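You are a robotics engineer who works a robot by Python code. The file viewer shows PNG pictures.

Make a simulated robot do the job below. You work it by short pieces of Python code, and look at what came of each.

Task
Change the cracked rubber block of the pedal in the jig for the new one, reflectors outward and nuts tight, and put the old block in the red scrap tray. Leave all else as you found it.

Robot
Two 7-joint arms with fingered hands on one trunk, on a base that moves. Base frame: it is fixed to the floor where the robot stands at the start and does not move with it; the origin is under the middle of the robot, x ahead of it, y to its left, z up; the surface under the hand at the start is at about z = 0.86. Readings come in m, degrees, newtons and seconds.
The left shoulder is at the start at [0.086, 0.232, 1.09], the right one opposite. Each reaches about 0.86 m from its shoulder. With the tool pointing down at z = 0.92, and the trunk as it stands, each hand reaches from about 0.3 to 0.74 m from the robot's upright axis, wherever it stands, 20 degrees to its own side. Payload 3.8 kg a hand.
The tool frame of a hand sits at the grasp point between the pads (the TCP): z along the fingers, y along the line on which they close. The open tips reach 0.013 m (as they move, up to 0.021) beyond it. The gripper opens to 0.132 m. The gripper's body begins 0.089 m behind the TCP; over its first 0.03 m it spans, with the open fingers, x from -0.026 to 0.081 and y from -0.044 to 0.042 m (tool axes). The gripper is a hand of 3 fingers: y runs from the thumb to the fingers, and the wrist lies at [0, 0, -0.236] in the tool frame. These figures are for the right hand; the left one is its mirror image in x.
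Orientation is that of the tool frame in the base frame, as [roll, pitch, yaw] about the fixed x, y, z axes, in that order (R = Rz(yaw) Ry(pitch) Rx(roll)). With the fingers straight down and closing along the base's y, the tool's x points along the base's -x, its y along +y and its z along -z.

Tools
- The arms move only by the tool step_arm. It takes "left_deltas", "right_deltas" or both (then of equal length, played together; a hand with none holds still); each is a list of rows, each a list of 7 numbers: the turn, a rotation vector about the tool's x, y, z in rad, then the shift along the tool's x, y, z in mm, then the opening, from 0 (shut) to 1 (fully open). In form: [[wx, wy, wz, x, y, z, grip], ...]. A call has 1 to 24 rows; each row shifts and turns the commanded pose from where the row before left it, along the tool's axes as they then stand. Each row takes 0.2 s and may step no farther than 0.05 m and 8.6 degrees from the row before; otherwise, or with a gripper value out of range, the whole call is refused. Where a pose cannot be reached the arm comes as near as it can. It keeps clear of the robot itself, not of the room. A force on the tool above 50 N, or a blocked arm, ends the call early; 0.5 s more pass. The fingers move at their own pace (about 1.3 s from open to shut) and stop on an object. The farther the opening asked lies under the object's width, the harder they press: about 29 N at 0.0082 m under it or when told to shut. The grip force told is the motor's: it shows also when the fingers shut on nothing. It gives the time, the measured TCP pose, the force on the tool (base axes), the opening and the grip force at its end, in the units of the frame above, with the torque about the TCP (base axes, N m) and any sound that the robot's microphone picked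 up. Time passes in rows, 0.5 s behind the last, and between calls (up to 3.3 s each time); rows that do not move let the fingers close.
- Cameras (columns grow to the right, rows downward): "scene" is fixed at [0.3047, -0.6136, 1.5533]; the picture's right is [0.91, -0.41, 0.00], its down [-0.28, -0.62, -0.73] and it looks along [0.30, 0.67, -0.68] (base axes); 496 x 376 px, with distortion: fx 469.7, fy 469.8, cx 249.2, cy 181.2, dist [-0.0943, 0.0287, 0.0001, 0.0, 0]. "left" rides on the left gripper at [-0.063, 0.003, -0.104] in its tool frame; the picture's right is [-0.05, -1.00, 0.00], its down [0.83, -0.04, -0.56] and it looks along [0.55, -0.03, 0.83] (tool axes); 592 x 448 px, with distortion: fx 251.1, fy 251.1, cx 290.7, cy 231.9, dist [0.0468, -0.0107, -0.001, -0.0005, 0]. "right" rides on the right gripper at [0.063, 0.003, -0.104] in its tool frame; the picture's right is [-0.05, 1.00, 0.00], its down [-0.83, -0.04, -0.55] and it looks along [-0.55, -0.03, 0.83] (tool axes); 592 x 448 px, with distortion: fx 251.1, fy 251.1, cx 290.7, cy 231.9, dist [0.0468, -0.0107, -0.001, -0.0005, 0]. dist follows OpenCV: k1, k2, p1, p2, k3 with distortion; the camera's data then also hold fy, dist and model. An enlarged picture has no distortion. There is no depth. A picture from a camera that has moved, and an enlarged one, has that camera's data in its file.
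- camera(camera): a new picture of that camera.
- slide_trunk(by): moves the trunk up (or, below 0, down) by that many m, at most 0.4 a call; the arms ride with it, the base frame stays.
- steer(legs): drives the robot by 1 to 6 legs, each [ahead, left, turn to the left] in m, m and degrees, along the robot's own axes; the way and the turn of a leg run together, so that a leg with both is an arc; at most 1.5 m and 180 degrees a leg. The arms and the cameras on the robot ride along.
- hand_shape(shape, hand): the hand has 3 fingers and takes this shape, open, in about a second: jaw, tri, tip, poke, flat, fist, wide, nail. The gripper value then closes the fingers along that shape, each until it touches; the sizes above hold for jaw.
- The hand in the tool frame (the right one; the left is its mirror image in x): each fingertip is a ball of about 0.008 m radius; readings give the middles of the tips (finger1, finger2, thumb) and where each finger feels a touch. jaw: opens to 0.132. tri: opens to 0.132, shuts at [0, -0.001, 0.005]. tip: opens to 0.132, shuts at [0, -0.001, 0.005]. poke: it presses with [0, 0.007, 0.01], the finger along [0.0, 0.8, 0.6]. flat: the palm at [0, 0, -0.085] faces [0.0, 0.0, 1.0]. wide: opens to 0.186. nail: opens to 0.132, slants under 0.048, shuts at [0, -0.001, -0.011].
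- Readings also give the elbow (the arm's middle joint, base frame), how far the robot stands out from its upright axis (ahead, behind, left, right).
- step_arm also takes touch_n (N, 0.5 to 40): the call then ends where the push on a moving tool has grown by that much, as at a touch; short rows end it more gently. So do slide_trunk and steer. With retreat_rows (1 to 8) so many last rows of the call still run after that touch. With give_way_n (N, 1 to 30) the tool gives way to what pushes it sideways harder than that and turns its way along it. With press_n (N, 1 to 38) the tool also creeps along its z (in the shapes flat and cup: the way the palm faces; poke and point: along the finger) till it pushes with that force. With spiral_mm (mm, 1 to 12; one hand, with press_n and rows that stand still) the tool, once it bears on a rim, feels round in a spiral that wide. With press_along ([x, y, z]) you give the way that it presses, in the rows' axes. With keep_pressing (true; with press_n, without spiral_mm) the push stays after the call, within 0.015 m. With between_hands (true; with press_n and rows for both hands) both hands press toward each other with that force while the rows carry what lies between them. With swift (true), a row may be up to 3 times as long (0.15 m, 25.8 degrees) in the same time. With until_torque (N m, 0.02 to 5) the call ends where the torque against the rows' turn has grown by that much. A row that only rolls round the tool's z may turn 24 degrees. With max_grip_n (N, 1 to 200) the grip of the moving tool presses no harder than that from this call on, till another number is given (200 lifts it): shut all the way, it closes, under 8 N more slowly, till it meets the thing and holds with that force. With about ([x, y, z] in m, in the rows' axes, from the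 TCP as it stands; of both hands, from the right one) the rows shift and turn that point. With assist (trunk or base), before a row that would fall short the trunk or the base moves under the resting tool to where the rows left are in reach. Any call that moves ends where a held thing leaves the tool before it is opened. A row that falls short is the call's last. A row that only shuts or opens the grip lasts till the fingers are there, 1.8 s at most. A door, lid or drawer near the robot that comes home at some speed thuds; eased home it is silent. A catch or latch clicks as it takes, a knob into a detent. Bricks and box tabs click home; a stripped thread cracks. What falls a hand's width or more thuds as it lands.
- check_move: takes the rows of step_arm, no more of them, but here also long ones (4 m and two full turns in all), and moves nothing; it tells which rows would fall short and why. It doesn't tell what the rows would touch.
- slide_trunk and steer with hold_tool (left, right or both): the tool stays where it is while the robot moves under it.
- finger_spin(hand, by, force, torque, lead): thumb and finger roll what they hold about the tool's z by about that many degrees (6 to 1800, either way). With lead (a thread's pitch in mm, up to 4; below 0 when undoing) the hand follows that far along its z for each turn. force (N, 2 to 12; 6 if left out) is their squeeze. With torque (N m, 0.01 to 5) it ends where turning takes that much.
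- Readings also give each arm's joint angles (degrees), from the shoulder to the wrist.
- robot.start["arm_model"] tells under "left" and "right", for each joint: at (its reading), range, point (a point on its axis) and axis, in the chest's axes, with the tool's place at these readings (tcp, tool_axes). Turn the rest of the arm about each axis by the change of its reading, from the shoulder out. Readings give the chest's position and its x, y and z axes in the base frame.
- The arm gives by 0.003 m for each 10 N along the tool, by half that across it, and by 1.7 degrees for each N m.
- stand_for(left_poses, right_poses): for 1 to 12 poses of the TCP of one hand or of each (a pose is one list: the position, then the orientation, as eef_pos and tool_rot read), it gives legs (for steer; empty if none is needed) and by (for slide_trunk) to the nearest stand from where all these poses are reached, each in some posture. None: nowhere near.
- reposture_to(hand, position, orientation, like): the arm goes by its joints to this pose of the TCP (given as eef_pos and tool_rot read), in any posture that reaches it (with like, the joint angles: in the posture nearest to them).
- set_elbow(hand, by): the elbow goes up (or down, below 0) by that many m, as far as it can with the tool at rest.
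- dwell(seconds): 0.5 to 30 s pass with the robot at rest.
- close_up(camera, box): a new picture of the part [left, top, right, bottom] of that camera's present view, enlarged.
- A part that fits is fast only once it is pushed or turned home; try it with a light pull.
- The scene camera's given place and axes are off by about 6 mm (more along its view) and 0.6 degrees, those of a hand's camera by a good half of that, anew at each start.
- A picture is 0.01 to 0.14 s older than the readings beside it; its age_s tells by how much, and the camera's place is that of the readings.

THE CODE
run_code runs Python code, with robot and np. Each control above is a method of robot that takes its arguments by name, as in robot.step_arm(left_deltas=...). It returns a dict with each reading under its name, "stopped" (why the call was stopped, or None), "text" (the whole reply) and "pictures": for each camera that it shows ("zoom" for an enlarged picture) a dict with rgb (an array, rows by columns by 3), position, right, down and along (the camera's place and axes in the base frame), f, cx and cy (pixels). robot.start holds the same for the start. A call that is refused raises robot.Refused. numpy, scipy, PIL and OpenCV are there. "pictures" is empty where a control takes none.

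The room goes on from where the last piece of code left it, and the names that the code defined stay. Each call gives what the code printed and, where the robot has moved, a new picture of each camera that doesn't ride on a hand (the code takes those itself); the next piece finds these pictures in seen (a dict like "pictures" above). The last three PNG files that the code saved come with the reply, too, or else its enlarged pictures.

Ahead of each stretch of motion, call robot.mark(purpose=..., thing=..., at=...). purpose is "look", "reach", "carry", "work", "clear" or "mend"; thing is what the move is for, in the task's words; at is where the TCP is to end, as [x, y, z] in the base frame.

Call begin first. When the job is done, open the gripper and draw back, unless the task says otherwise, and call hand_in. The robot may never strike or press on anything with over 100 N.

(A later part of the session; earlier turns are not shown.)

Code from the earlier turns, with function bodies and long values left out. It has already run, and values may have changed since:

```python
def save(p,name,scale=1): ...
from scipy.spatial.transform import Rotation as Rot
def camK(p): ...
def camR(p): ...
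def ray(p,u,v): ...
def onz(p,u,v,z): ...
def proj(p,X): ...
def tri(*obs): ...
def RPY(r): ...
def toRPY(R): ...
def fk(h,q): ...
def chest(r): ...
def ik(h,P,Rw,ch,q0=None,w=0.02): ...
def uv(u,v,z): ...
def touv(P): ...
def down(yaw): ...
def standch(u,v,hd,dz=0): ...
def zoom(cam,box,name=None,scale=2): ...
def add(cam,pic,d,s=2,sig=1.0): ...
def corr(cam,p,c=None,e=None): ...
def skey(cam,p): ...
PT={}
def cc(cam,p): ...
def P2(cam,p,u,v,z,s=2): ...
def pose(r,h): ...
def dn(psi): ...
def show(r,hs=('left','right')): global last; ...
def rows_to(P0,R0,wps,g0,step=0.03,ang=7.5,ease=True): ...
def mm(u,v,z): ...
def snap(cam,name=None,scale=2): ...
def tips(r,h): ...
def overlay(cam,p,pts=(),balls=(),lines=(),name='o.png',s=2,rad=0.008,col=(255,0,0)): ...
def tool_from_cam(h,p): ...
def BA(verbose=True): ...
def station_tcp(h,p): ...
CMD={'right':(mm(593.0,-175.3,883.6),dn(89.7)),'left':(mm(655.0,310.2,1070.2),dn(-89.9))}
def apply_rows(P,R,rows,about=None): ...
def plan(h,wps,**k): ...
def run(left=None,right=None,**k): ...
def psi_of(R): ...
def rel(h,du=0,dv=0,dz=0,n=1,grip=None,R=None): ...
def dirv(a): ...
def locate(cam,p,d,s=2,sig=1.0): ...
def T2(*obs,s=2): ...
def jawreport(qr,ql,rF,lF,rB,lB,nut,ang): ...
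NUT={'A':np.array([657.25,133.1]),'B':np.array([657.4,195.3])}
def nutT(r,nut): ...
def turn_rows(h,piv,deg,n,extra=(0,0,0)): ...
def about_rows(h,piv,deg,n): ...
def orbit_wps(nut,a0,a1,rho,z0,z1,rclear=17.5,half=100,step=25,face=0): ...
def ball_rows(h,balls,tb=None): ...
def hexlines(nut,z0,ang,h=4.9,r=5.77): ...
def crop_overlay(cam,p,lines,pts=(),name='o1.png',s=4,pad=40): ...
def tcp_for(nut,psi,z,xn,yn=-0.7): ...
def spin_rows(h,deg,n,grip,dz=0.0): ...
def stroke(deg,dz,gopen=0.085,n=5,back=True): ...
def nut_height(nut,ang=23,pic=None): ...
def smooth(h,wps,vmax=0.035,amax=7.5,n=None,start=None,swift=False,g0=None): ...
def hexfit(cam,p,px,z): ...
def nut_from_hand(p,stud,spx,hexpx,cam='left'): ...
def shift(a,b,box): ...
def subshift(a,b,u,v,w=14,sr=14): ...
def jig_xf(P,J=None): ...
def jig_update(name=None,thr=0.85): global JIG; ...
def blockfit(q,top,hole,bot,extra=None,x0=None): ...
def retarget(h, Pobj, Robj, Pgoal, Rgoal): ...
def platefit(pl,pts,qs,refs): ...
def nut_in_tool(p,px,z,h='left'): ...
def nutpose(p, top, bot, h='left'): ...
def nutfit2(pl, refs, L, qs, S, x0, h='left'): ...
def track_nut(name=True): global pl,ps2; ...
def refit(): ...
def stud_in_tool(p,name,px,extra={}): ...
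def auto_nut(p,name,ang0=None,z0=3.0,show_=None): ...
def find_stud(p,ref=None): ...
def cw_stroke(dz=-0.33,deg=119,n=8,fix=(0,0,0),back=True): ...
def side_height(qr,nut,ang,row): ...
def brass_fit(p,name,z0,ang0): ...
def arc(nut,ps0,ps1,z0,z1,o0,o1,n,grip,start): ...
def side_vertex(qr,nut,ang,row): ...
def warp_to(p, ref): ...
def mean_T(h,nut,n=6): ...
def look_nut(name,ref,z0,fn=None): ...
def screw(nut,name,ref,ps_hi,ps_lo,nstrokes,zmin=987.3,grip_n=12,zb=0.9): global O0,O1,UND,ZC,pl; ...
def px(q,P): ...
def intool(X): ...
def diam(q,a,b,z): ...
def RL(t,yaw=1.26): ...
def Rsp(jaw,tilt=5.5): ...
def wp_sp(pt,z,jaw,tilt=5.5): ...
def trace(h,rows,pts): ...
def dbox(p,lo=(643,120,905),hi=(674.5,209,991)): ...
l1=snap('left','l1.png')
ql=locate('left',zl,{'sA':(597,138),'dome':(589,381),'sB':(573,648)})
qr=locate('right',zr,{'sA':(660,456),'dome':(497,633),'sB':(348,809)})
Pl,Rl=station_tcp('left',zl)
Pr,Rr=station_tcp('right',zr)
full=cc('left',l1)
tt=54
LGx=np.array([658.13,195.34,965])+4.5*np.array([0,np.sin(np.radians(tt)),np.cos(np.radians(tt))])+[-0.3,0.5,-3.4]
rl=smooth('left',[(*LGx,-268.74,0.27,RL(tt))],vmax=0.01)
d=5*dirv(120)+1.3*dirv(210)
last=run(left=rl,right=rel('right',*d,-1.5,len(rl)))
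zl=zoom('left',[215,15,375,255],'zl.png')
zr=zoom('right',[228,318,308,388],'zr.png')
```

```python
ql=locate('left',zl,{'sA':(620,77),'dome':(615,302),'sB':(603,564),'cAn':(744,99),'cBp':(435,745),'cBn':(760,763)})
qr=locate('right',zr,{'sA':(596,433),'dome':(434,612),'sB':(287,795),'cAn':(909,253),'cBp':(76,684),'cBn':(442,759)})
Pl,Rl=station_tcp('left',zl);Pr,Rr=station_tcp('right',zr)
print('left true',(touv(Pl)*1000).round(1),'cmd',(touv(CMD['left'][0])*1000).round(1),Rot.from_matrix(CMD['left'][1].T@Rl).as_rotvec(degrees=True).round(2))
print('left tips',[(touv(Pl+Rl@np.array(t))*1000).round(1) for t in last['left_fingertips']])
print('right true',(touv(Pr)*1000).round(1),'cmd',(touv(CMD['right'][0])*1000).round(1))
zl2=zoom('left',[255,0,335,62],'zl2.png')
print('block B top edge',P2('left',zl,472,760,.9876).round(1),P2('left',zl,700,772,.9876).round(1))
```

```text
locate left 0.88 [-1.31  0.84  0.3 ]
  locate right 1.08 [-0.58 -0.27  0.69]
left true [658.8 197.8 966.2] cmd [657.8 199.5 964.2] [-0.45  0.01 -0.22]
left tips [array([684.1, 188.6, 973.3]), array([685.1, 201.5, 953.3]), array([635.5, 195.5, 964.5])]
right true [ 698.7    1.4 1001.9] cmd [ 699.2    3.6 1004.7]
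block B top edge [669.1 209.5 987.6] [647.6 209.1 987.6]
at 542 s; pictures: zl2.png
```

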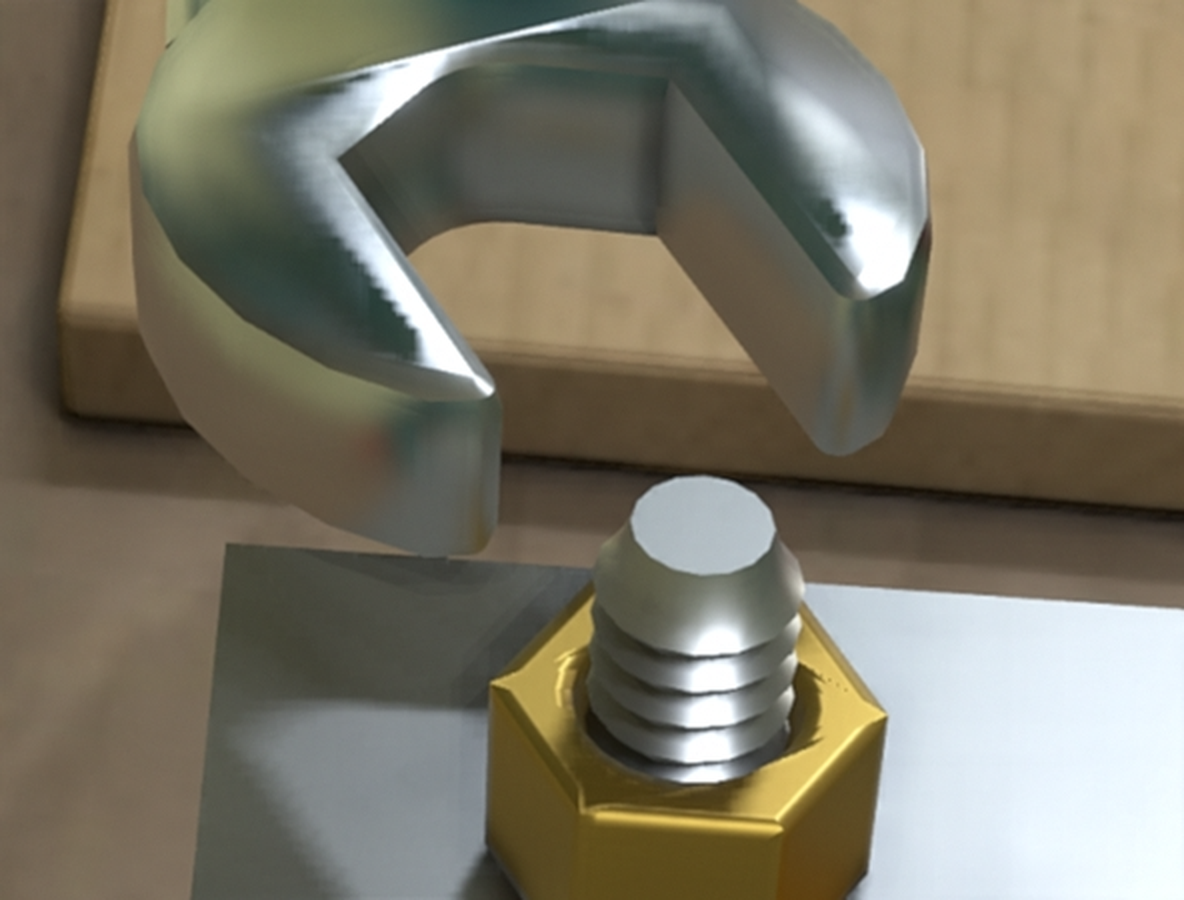

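```python
ql2=cc('left',zl2)
jawreport(qr,ql2,(499,333),(338,158),(678,316),(668,78),NUT['A'],120)
robot.mark(purpose='work',thing='pedal (steady it)',at=[float(x) for x in mm(*LGx)])
last=run(left=rel('left',-0.8,0,0,1,grip=0.1)+rel('left',grip=0.0,n=1)+rel('left',grip=0.0,n=3),max_grip_n=3)
print(last['left_fingertips'])
zl=zoom('left',[215,15,375,255],'zl.png')
zr=zoom('right',[228,318,308,388],'zr.png')
```

```text
roots [ 670.43  121.47 1001.55] [0.05, 0.05] [ 661.31  115.74 1000.98] [0.02, 0.02] 
 to go along 12.96 lateral (left of jaw dir) -1.63 duv [-5.07 12.04] top z 1001.27 rootline dir 32.1
t 543.8 stopped: None
left [658.4 199.1 967.3] psi 91.6 tiltuv [  1.6 -46.3] F [ 0.2 -0.   0.2] M [ 0.   -0.03 -0.01] w 0.0248 gf 3.4 q [  77   76  -43  112  -57   54 -134]
  > left_mean force: [-0.04, -0.21, -0.32]
  > left_touch: [[-0.0119, 0.0126, 0.0055], [0.0118, 0.0112, 0.0037], [-0.0004, -0.0114, 0.0037]]
  > right_mean force: [-0.4, -0.27, -0.61]
  > right_touch: [[0.0071, 0.0048, 0.0053], [-0.0091, 0.0074, 0.0032], [-0.0021, -0.0044, 0.0035]]
  > left joints allow a turn about the tool's z of: [40.0, -360.0]
   cmd left [657.  199.5 964.2] meas-cmd [ 1.3 -0.4  3.1]
[[-0.0114, 0.0182, 0.0053], [0.0128, 0.0195, 0.0052], [-0.0005, -0.0207, 0.0036]]
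at 544 s; pictures: scene, zl.png, zr.png
```

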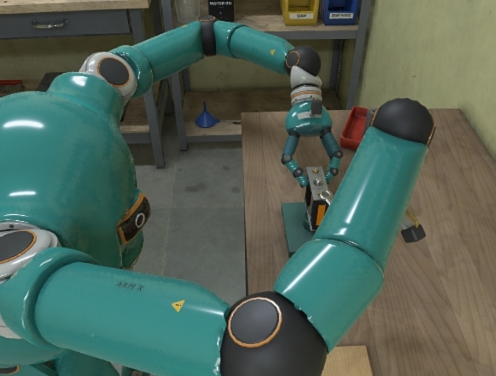

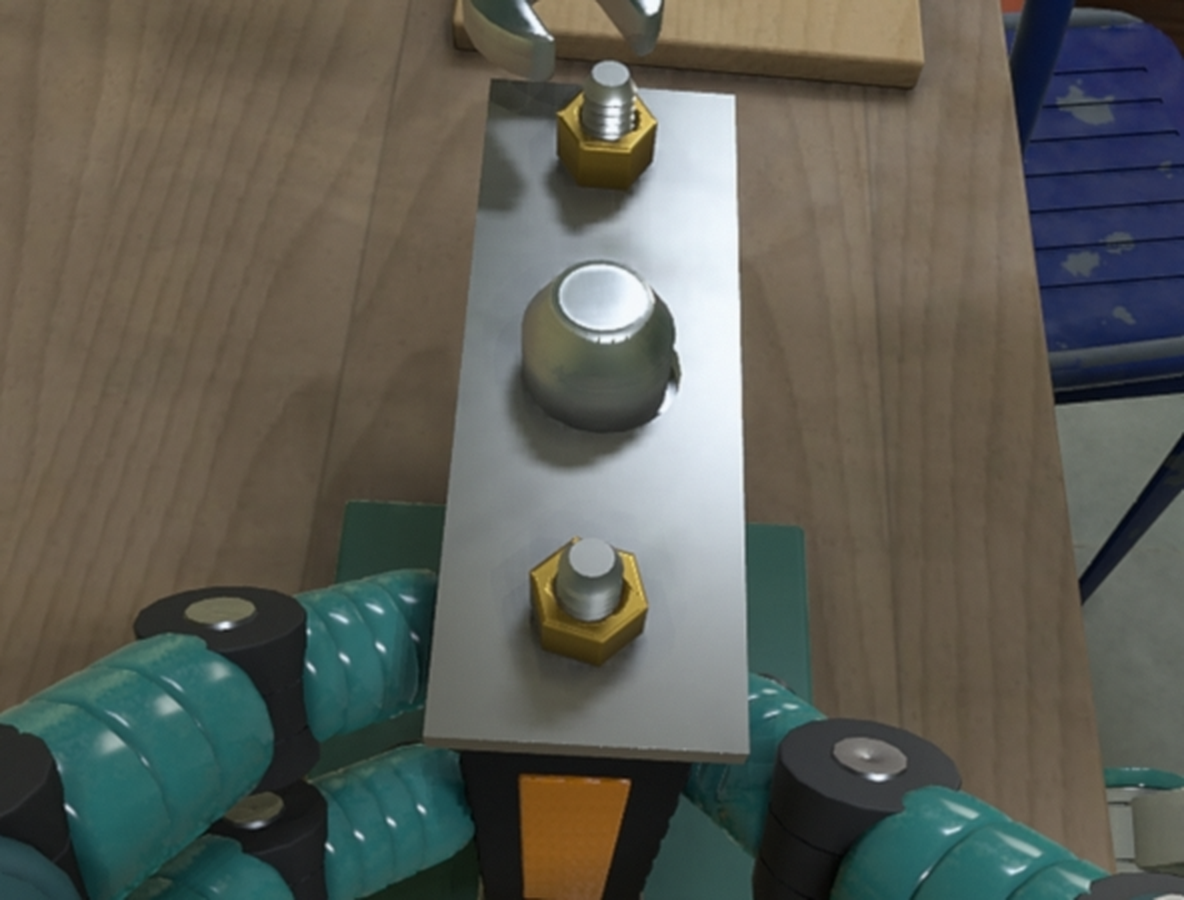

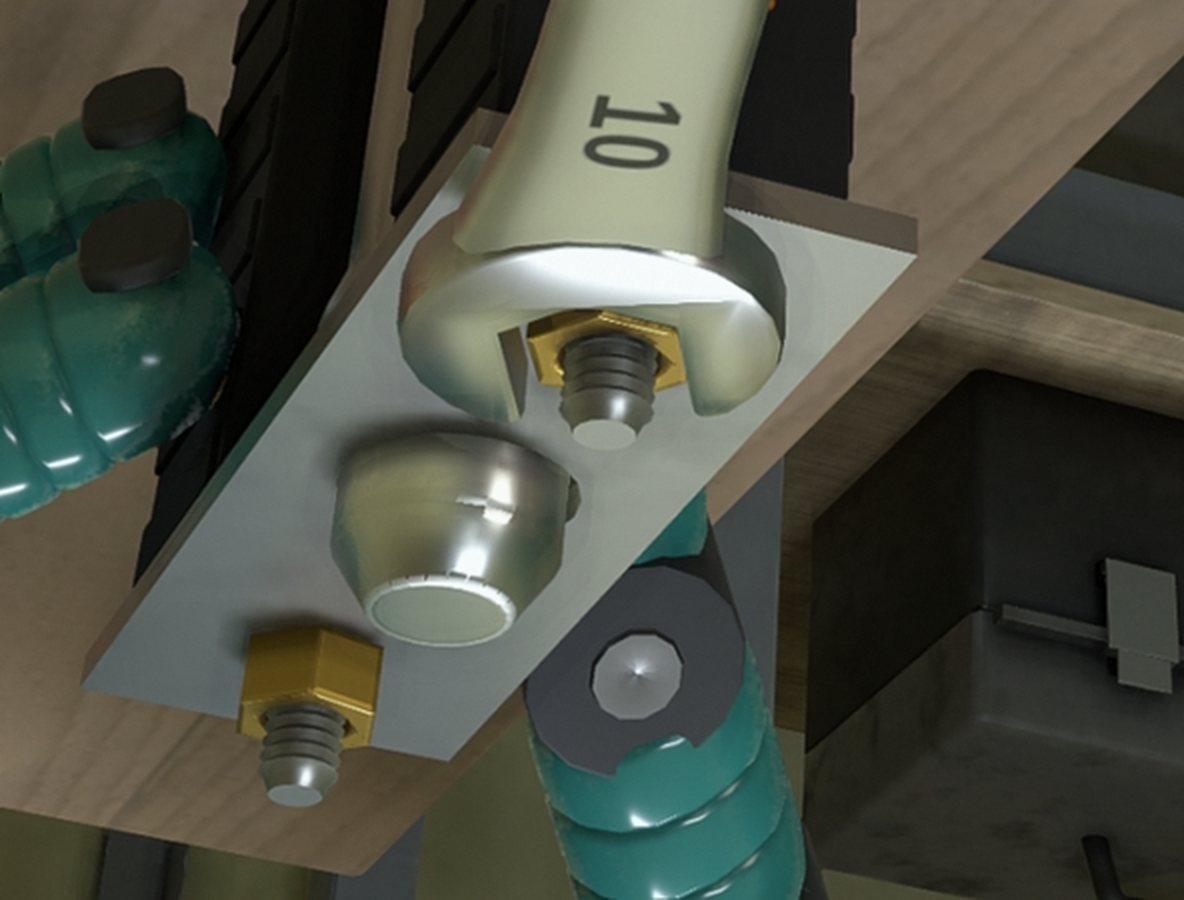

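```python
robot.mark(purpose='work',thing='nut A (tighten)',at=[float(x) for x in mm(693,12,1000)])
d=-1.0*dirv(210)+1.0*dirv(120)
last=run(left=rel('left',n=3,grip=0.0)+rel('left',0,-0.7,-2.0,3,grip=0.0),right=rel('right',*d,-4.5,4)+rel('right',n=2),max_grip_n=18)
zl=zoom('left',[255,0,335,62],'zl.png')
zl3=zoom('left',[215,15,375,255],'zl3.png')
zr=zoom('right',[228,318,308,388],'zr.png')
```

```text
t 545.4 stopped: None
left [658.3 198.7 966.9] psi 91.5 tiltuv [  1.5 -46.4] F [0.7 1.2 2.9] M [-0.03 -0.04  0.  ] w 0.0226 gf 18.3 q [  77   76  -43  112  -58   54 -134]
right [701.8   4.  997.8] psi -61.0 tiltuv [-1.8  5.1] F [-1.2  0.5  0.1] M [-0.01  0.03  0.01] w 0.0055 gf 15.5 q [122  58 -75  91 -71  93  32]
  > left_touch: [[-0.0112, 0.0121, 0.0039], [0.0125, 0.0118, 0.0033], [-0.0004, -0.0125, 0.0031]]
  > right_touch: [[0.0069, 0.0053, 0.0042], [-0.0086, 0.0079, 0.0044], [-0.002, -0.005, 0.0045]]
  > left joints allow a turn about the tool's z of: [40.0, -360.0]
  > right joints allow a turn about the tool's z of: [170.0, -200.0]
   cmd left [657.  198.8 962.2] meas-cmd [ 1.3 -0.   4.7]
   cmd right [ 699.6    5.  1000.2] meas-cmd [ 2.2 -0.9 -2.4]
at 545 s; pictures: scene, zl.png, zl3.png, zr.png
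```

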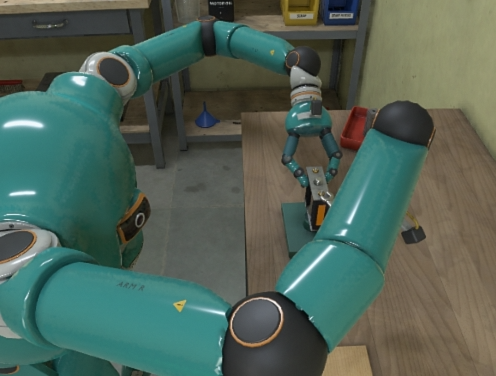

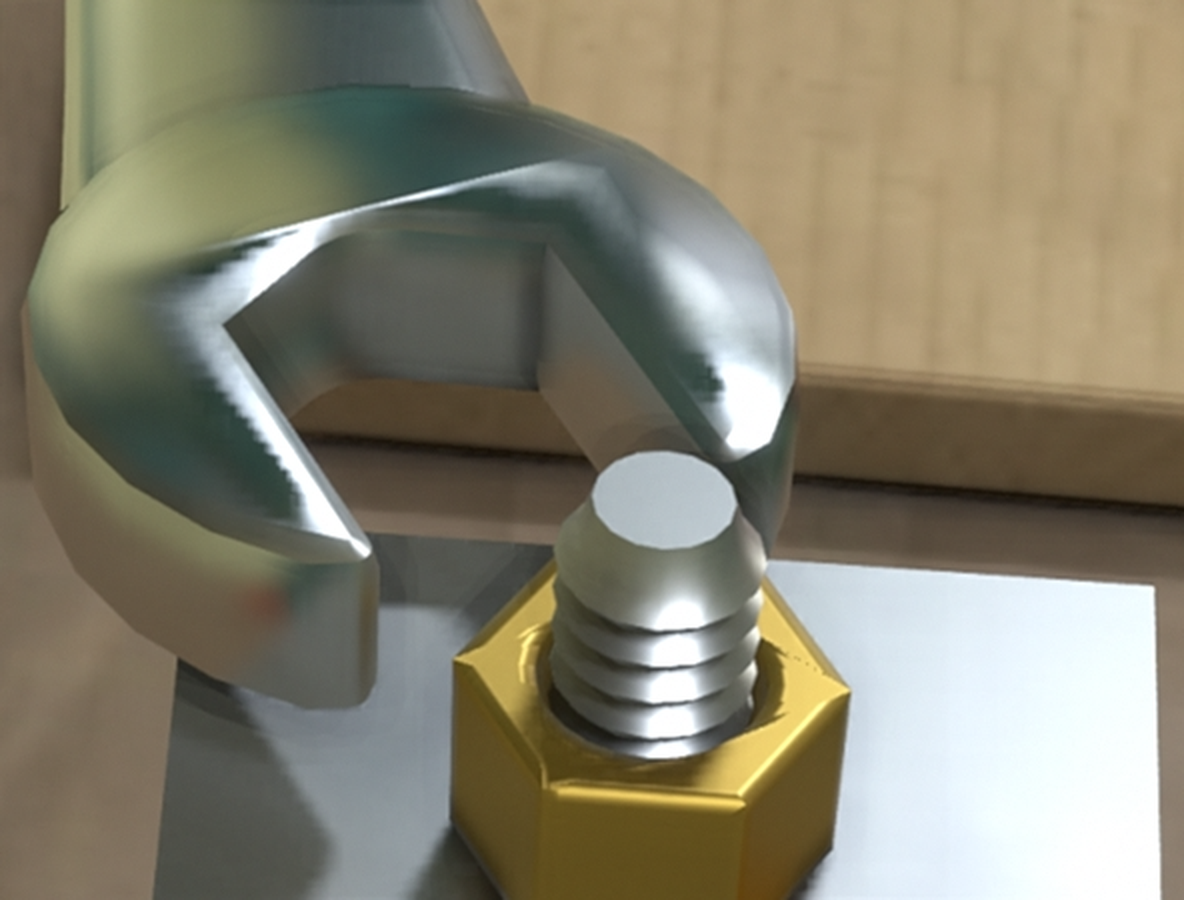

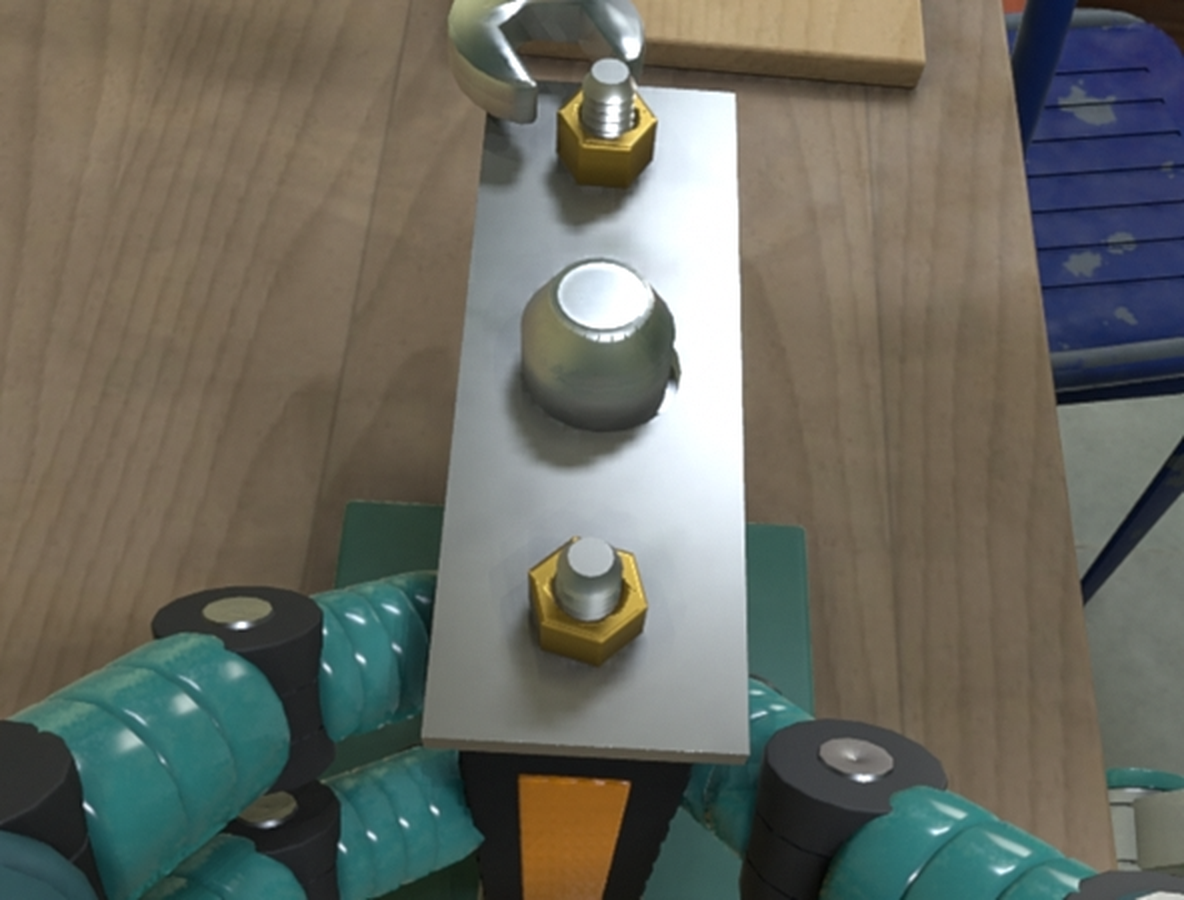

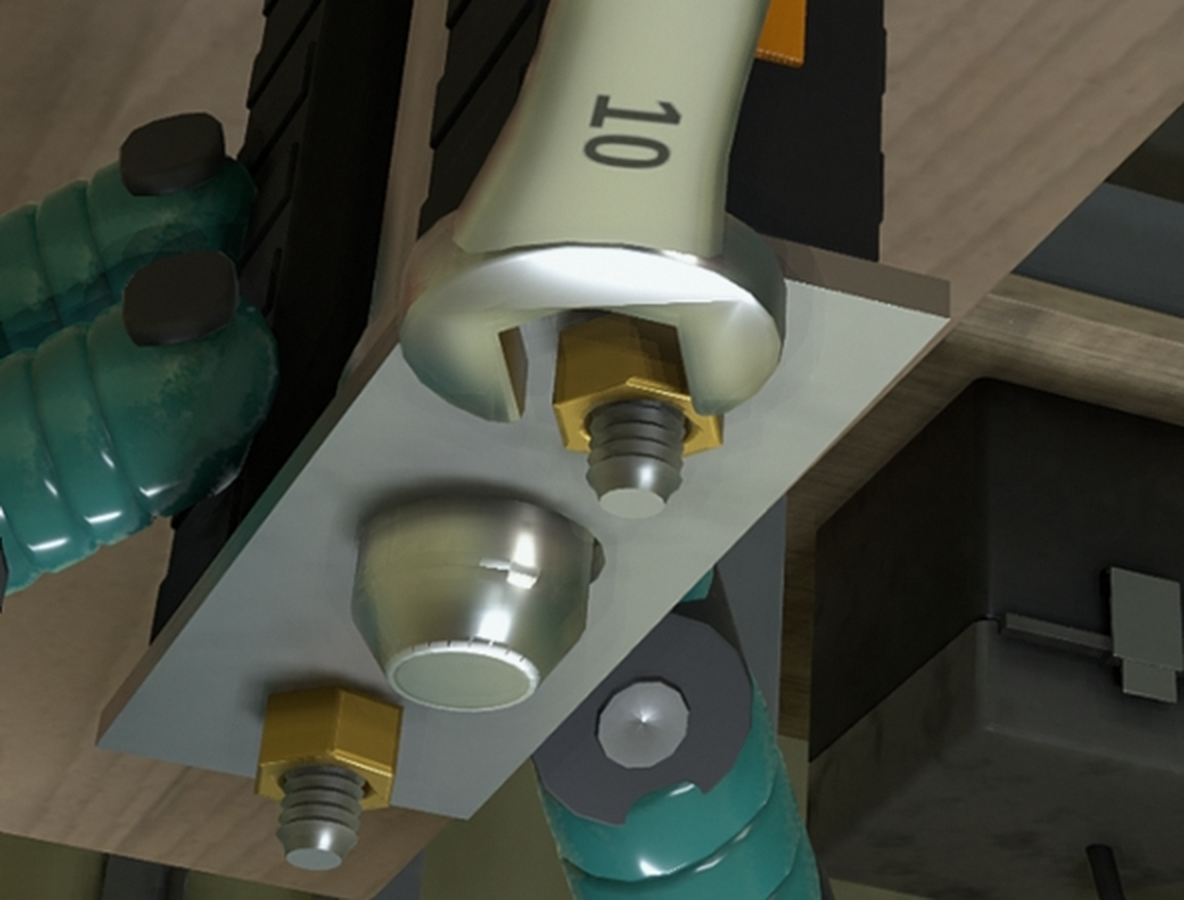

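```python
ql=locate('left',zl3,{'sA':(610,71),'dome':(604,294),'sB':(592,556),'cAn':(735,93),'cBp':(423,736),'cBn':(748,754)})
qr=locate('right',zr,{'sA':(632,502),'dome':(462,677),'sB':(314,858),'cAn':(950,317),'cBp':(98,744),'cBn':(468,819)})
ql2=cc('left',zl)
jawreport(qr,ql2,(499,333),(222,324),(678,316),(548,244),NUT['A'],120)
t1=T2((qr,516,421),(ql2,369,556));t2=T2((qr,698,412),(ql2,725,460));print('tips',t1,t2)
r1_=T2((qr,499,333),(ql2,222,324))[0];r2_=T2((qr,678,316),(ql2,548,244))[0]
print('jaw side dirs',np.degrees(np.arctan2(*(t1[0]-r1_)[1::-1])).round(1),np.degrees(np.arctan2(*(t2[0]-r2_)[1::-1])).round(1))
for t in (t1[0],t2[0],r1_,r2_): d=t[:2]-NUT['A'];print((d@dirv(120)).round(2),(d@dirv(210)).round(2),t[2].round(2))
print('bottom tip',T2((qr,523,400),(ql2,372,700)))
print(hexfit('left',zl,[(454,660),(851,690),(545,785),(743,799)],.9952)[1], np.degrees(np.arctan2(*(P2('left',zl,454,660,.9952)-P2('left',zl,851,690,.9952))[1::-1])))
Pr,Rr=station_tcp('right',zr);print('right true',(touv(Pr)*1000).round(1),'cmd',(touv(CMD['right'][0])*1000).round(1))
```

```text
locate left 1.08 [-2.15 -0.25  0.72]
  locate right 1.25 [-0.03 -0.3   1.03]
roots [672.66 122.71 997.3 ] [0.15, 0.15] [663.48 117.04 996.72] [0.01, 0.01] 
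 to go along 12.97 lateral (left of jaw dir) 0.91 duv [-7.27 10.77] top z 997.01 rootline dir 31.7
tips (array([667.7183, 132.2659, 997.3673]), [0.06, 0.06]) (array([657.8804, 126.6592, 997.088 ]), [0.11, 0.11])
jaw side dirs 117.4 120.2
-4.96 -6.8 997.37
-4.89 4.52 997.09
-15.7 -6.31 997.3
-16.03 4.48 996.72
bottom tip (array([667.0999, 134.3621, 994.8935]), [0.45, 0.45])
hex centre [659.46 135.48] angle 30.3 r [6.25 6.29 3.76 3.7 ]
30.339817870994747 0.40904117883807967
right true [700.4   3.2 997.4] cmd [ 699.6    5.  1000.2]
at 545 s; pictures: none, as the robot has not moved
```

```python
d=1.1*dirv(210)+1.5*dirv(120)
last=run(right=rel('right',*d,0,2))
zl=zoom('left',[255,0,335,62],'zl.png')
zr=zoom('right',[228,318,308,388],'zr.png')
```

```text
t 546.1 stopped: None
right [697.7   4.  995.8] psi -61.0 tiltuv [-1.8  5.1] F [0.5 0.7 0. ] M [-0.04 -0.04 -0.02] w 0.0055 gf 15.8 q [122  58 -75  91 -71  93  32]
  > left_touch: [[-0.0116, 0.0115, 0.004], [0.0121, 0.0117, 0.0042], [0.0001, -0.0118, 0.0023]]
  > right_touch: [[0.0064, 0.0055, 0.005], [-0.0083, 0.0085, 0.0036], [-0.0017, -0.0049, 0.0037]]
  > right joints allow a turn about the tool's z of: [170.0, -200.0]
   cmd right [ 697.9    5.7 1000.2] meas-cmd [-0.2 -1.8 -4.4]
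at 546 s; pictures: scene, zl.png, zr.png
```

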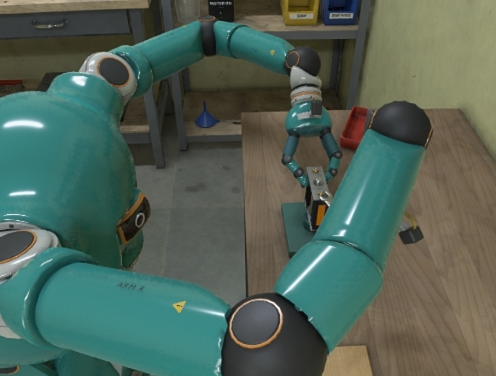

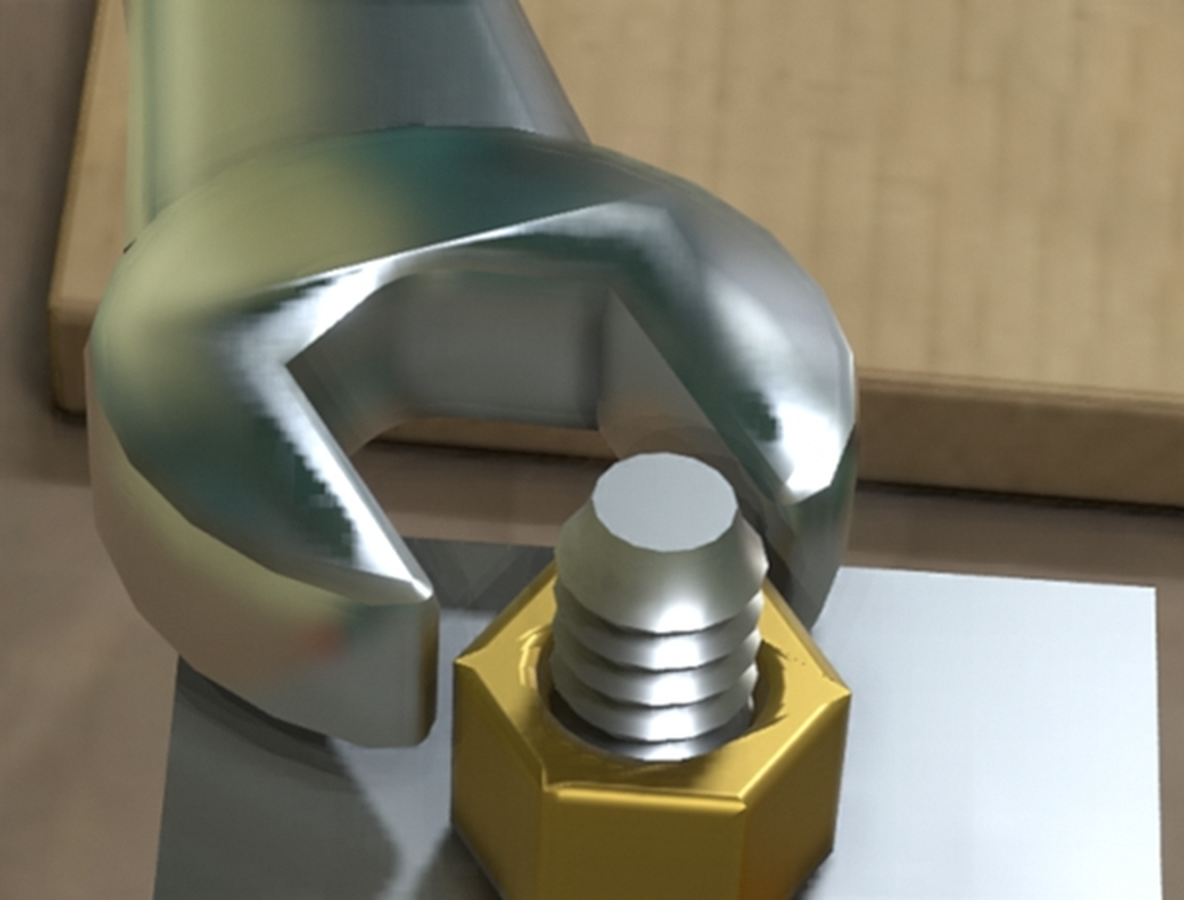

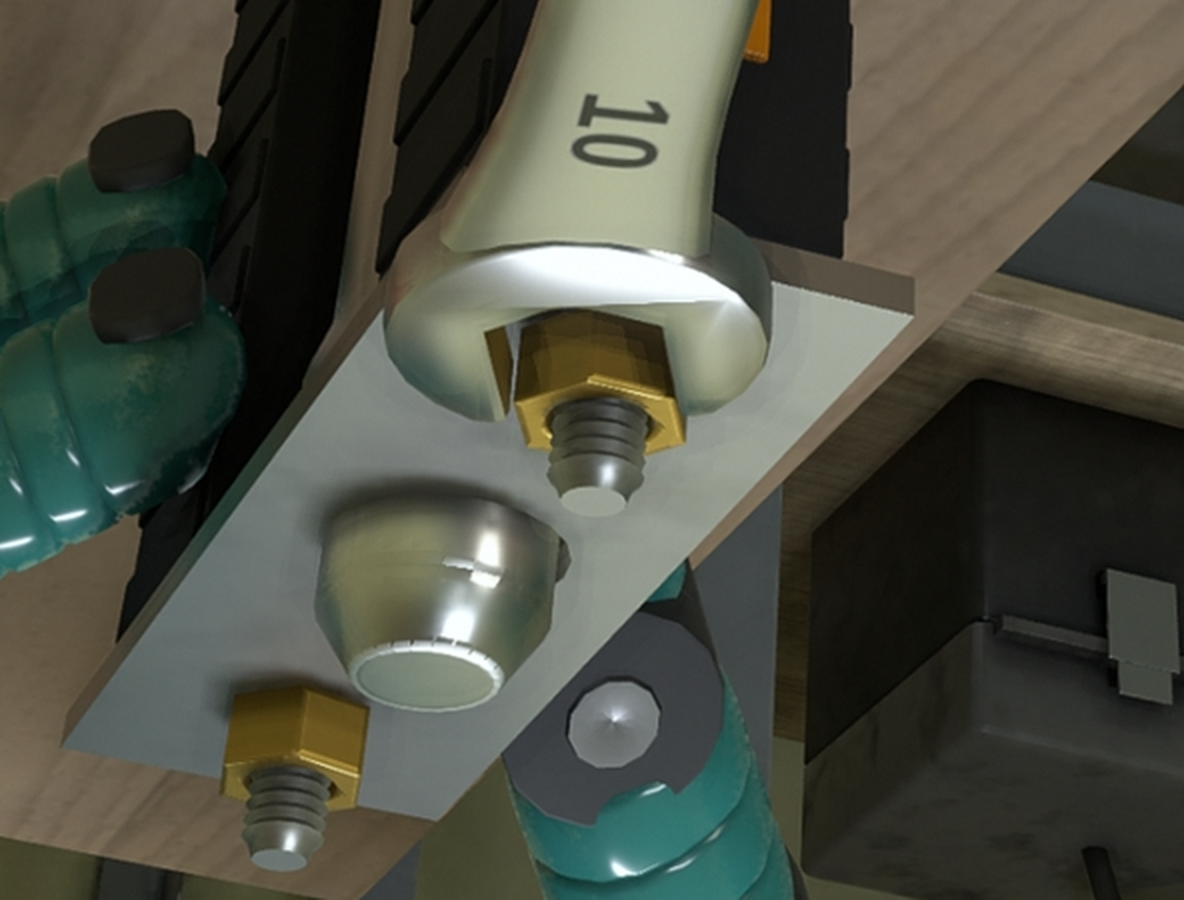

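```python
ql2=locate('left',zl,{'sA':(665,500),'cAn':(1155,588)})
qr=locate('right',zr,{'sA':(593,501),'dome':(427,677),'sB':(279,859),'cAn':(914,315),'cBp':(62,745),'cBn':(436,820)})
jawreport(qr,ql2,(485,333),(285,364),(664,316),(612,285),NUT['A'],120)
t1=T2((qr,502,421),(ql2,431,597));t2=T2((qr,684,412),(ql2,788,499))
for t in (t1[0],t2[0]): d=t[:2]-NUT['A'];print((d@dirv(120)).round(2),(d@dirv(210)).round(2),t[2].round(2))
d=5.5*dirv(120)
last=run(right=rel('right',*d,0,4))
zl=zoom('left',[255,0,335,62],'zl.png')
zr=zoom('right',[228,318,308,388],'zr.png')
```

```text
locate left 1.15 [-2.35 -0.54  0.55]
  locate right 1.32 [ 0.07 -0.35  0.18]
roots [670.74 123.27 996.74] [0.08, 0.08] [661.5  117.67 996.15] [0.09, 0.09] 
 to go along 11.47 lateral (left of jaw dir) -0.48 duv [-5.32 10.18] top z 996.44 rootline dir 31.2
-3.53 -5.47 996.81
-3.44 5.89 996.55
t 547.4 stopped: None
right [695.5   9.5 997.9] psi -61.0 tiltuv [-1.8  5.1] F [ 0.4  0.1 -1.1] M [-0.03 -0.01  0.02] w 0.0055 gf 16.8 q [122  58 -75  92 -71  93  33]
  > left_touch: [[-0.0107, 0.0125, 0.0037], [0.0121, 0.0113, 0.004], [-0.0004, -0.0119, 0.003]]
  > right_touch: [[0.0067, 0.0052, 0.0054], [-0.008, 0.0088, 0.0042], [-0.0014, -0.0044, 0.0041]]
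  > right joints allow a turn about the tool's z of: [140.0, -210.0]
   cmd right [ 695.2   10.5 1000.2] meas-cmd [ 0.3 -0.9 -2.3]
at 547 s; pictures: scene, zl.png, zr.png
```

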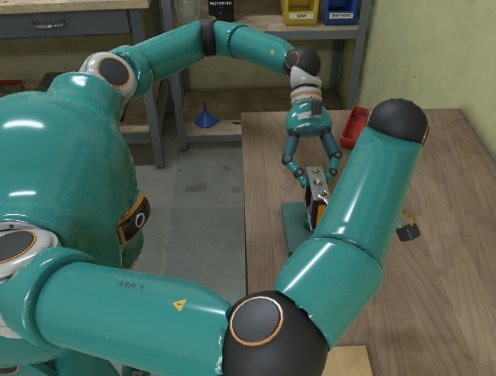

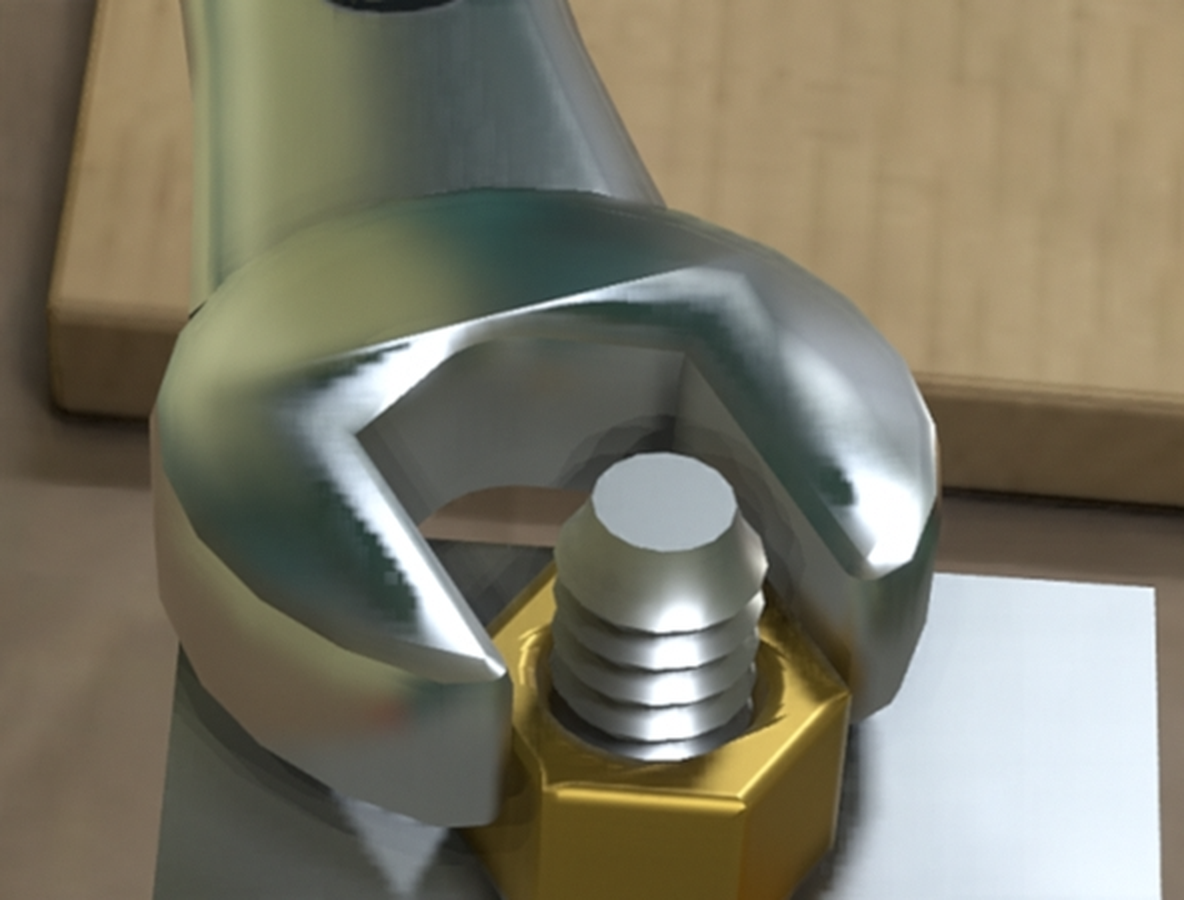

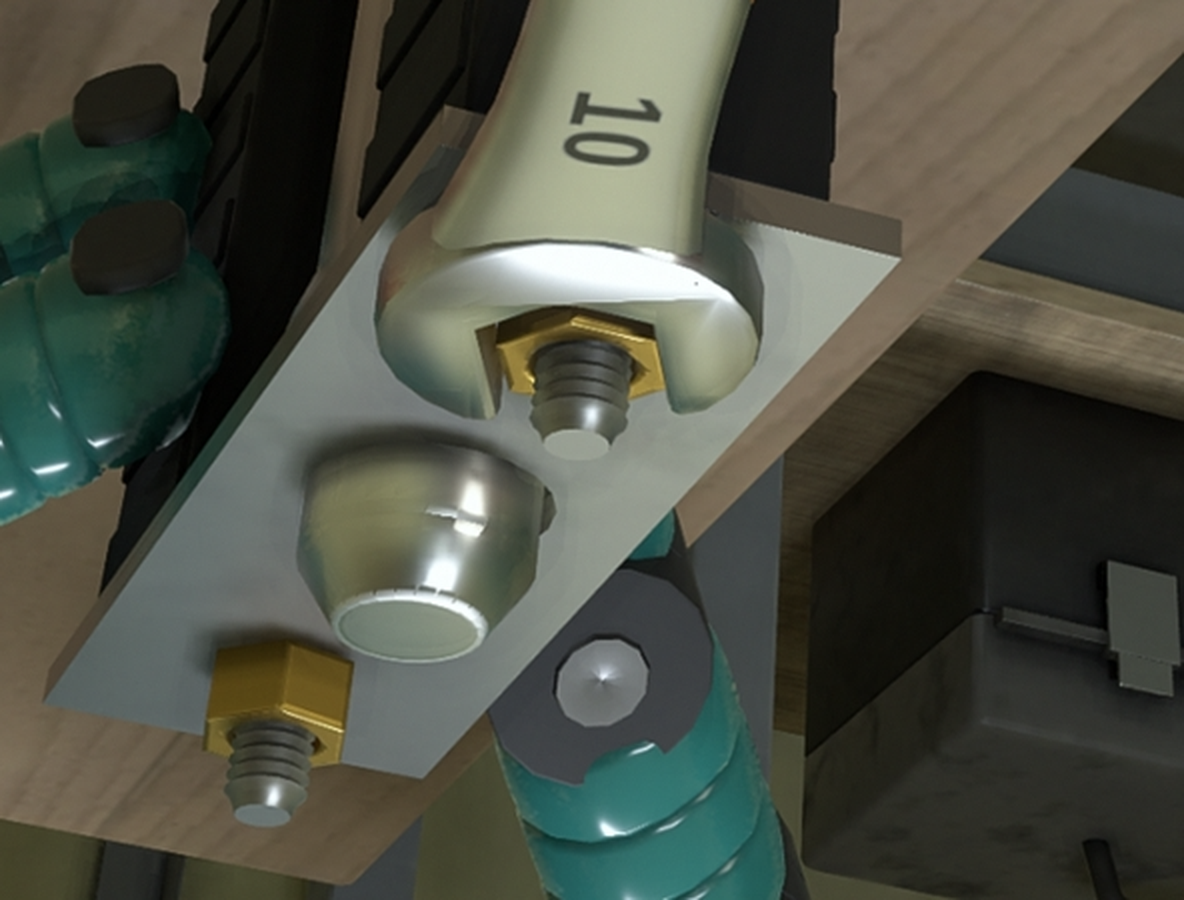

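```python
ql2=locate('left',zl,{'sA':(665,500),'cAn':(1155,588)})
qr=locate('right',zr,{'sA':(576,444),'dome':(410,626),'sB':(263,815),'cAn':(902,257),'cBp':(43,701),'cBn':(421,778)})
jawreport(qr,ql2,(476,331),(355,434),(655,313),(686,352),NUT['A'],120)
Pr,Rr=station_tcp('right',zr);print('right true',(touv(Pr)*1000).round(1),'cmd',(touv(CMD['right'][0])*1000).round(1))
d=5.6*dirv(120)
last=run(right=rel('right',*d,-1.0,4))
zl=zoom('left',[255,0,335,62],'zl.png')
zr=zoom('right',[228,318,308,388],'zr.png')
```

```text
locate left 1.15 [-2.35 -0.55  0.55]
  locate right 1.64 [ 0.01 -0.29  0.27]
roots [668.36 127.65 997.74] [0.06, 0.06] [659.15 122.01 997.11] [0.09, 0.09] 
 to go along 6.51 lateral (left of jaw dir) -0.35 duv [-2.96  5.81] top z 997.42 rootline dir 31.5
right true [695.2   7.4 998.1] cmd [ 695.2   10.5 1000.2]
t 548.7 stopped: None
right [696.4  13.7 996.6] psi -61.0 tiltuv [-1.8  4.9] F [ 1.  -3.3 -0.7] M [0.   0.   0.02] w 0.0054 gf 17.9 q [123  57 -75  92 -71  93  34]
  > left_touch: [[-0.01, 0.0125, 0.0044], [0.012, 0.0127, 0.0043], [0.0002, -0.0115, 0.0031]]
  > right_touch: [[0.0072, 0.005, 0.0062], [-0.0084, 0.0084, 0.005], [-0.0015, -0.0041, 0.0034]]
  > right joints allow a turn about the tool's z of: [140.0, -210.0]
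   cmd right [692.4  15.3 999.2] meas-cmd [ 4.  -1.6 -2.6]
at 549 s; pictures: scene, zl.png, zr.png
```

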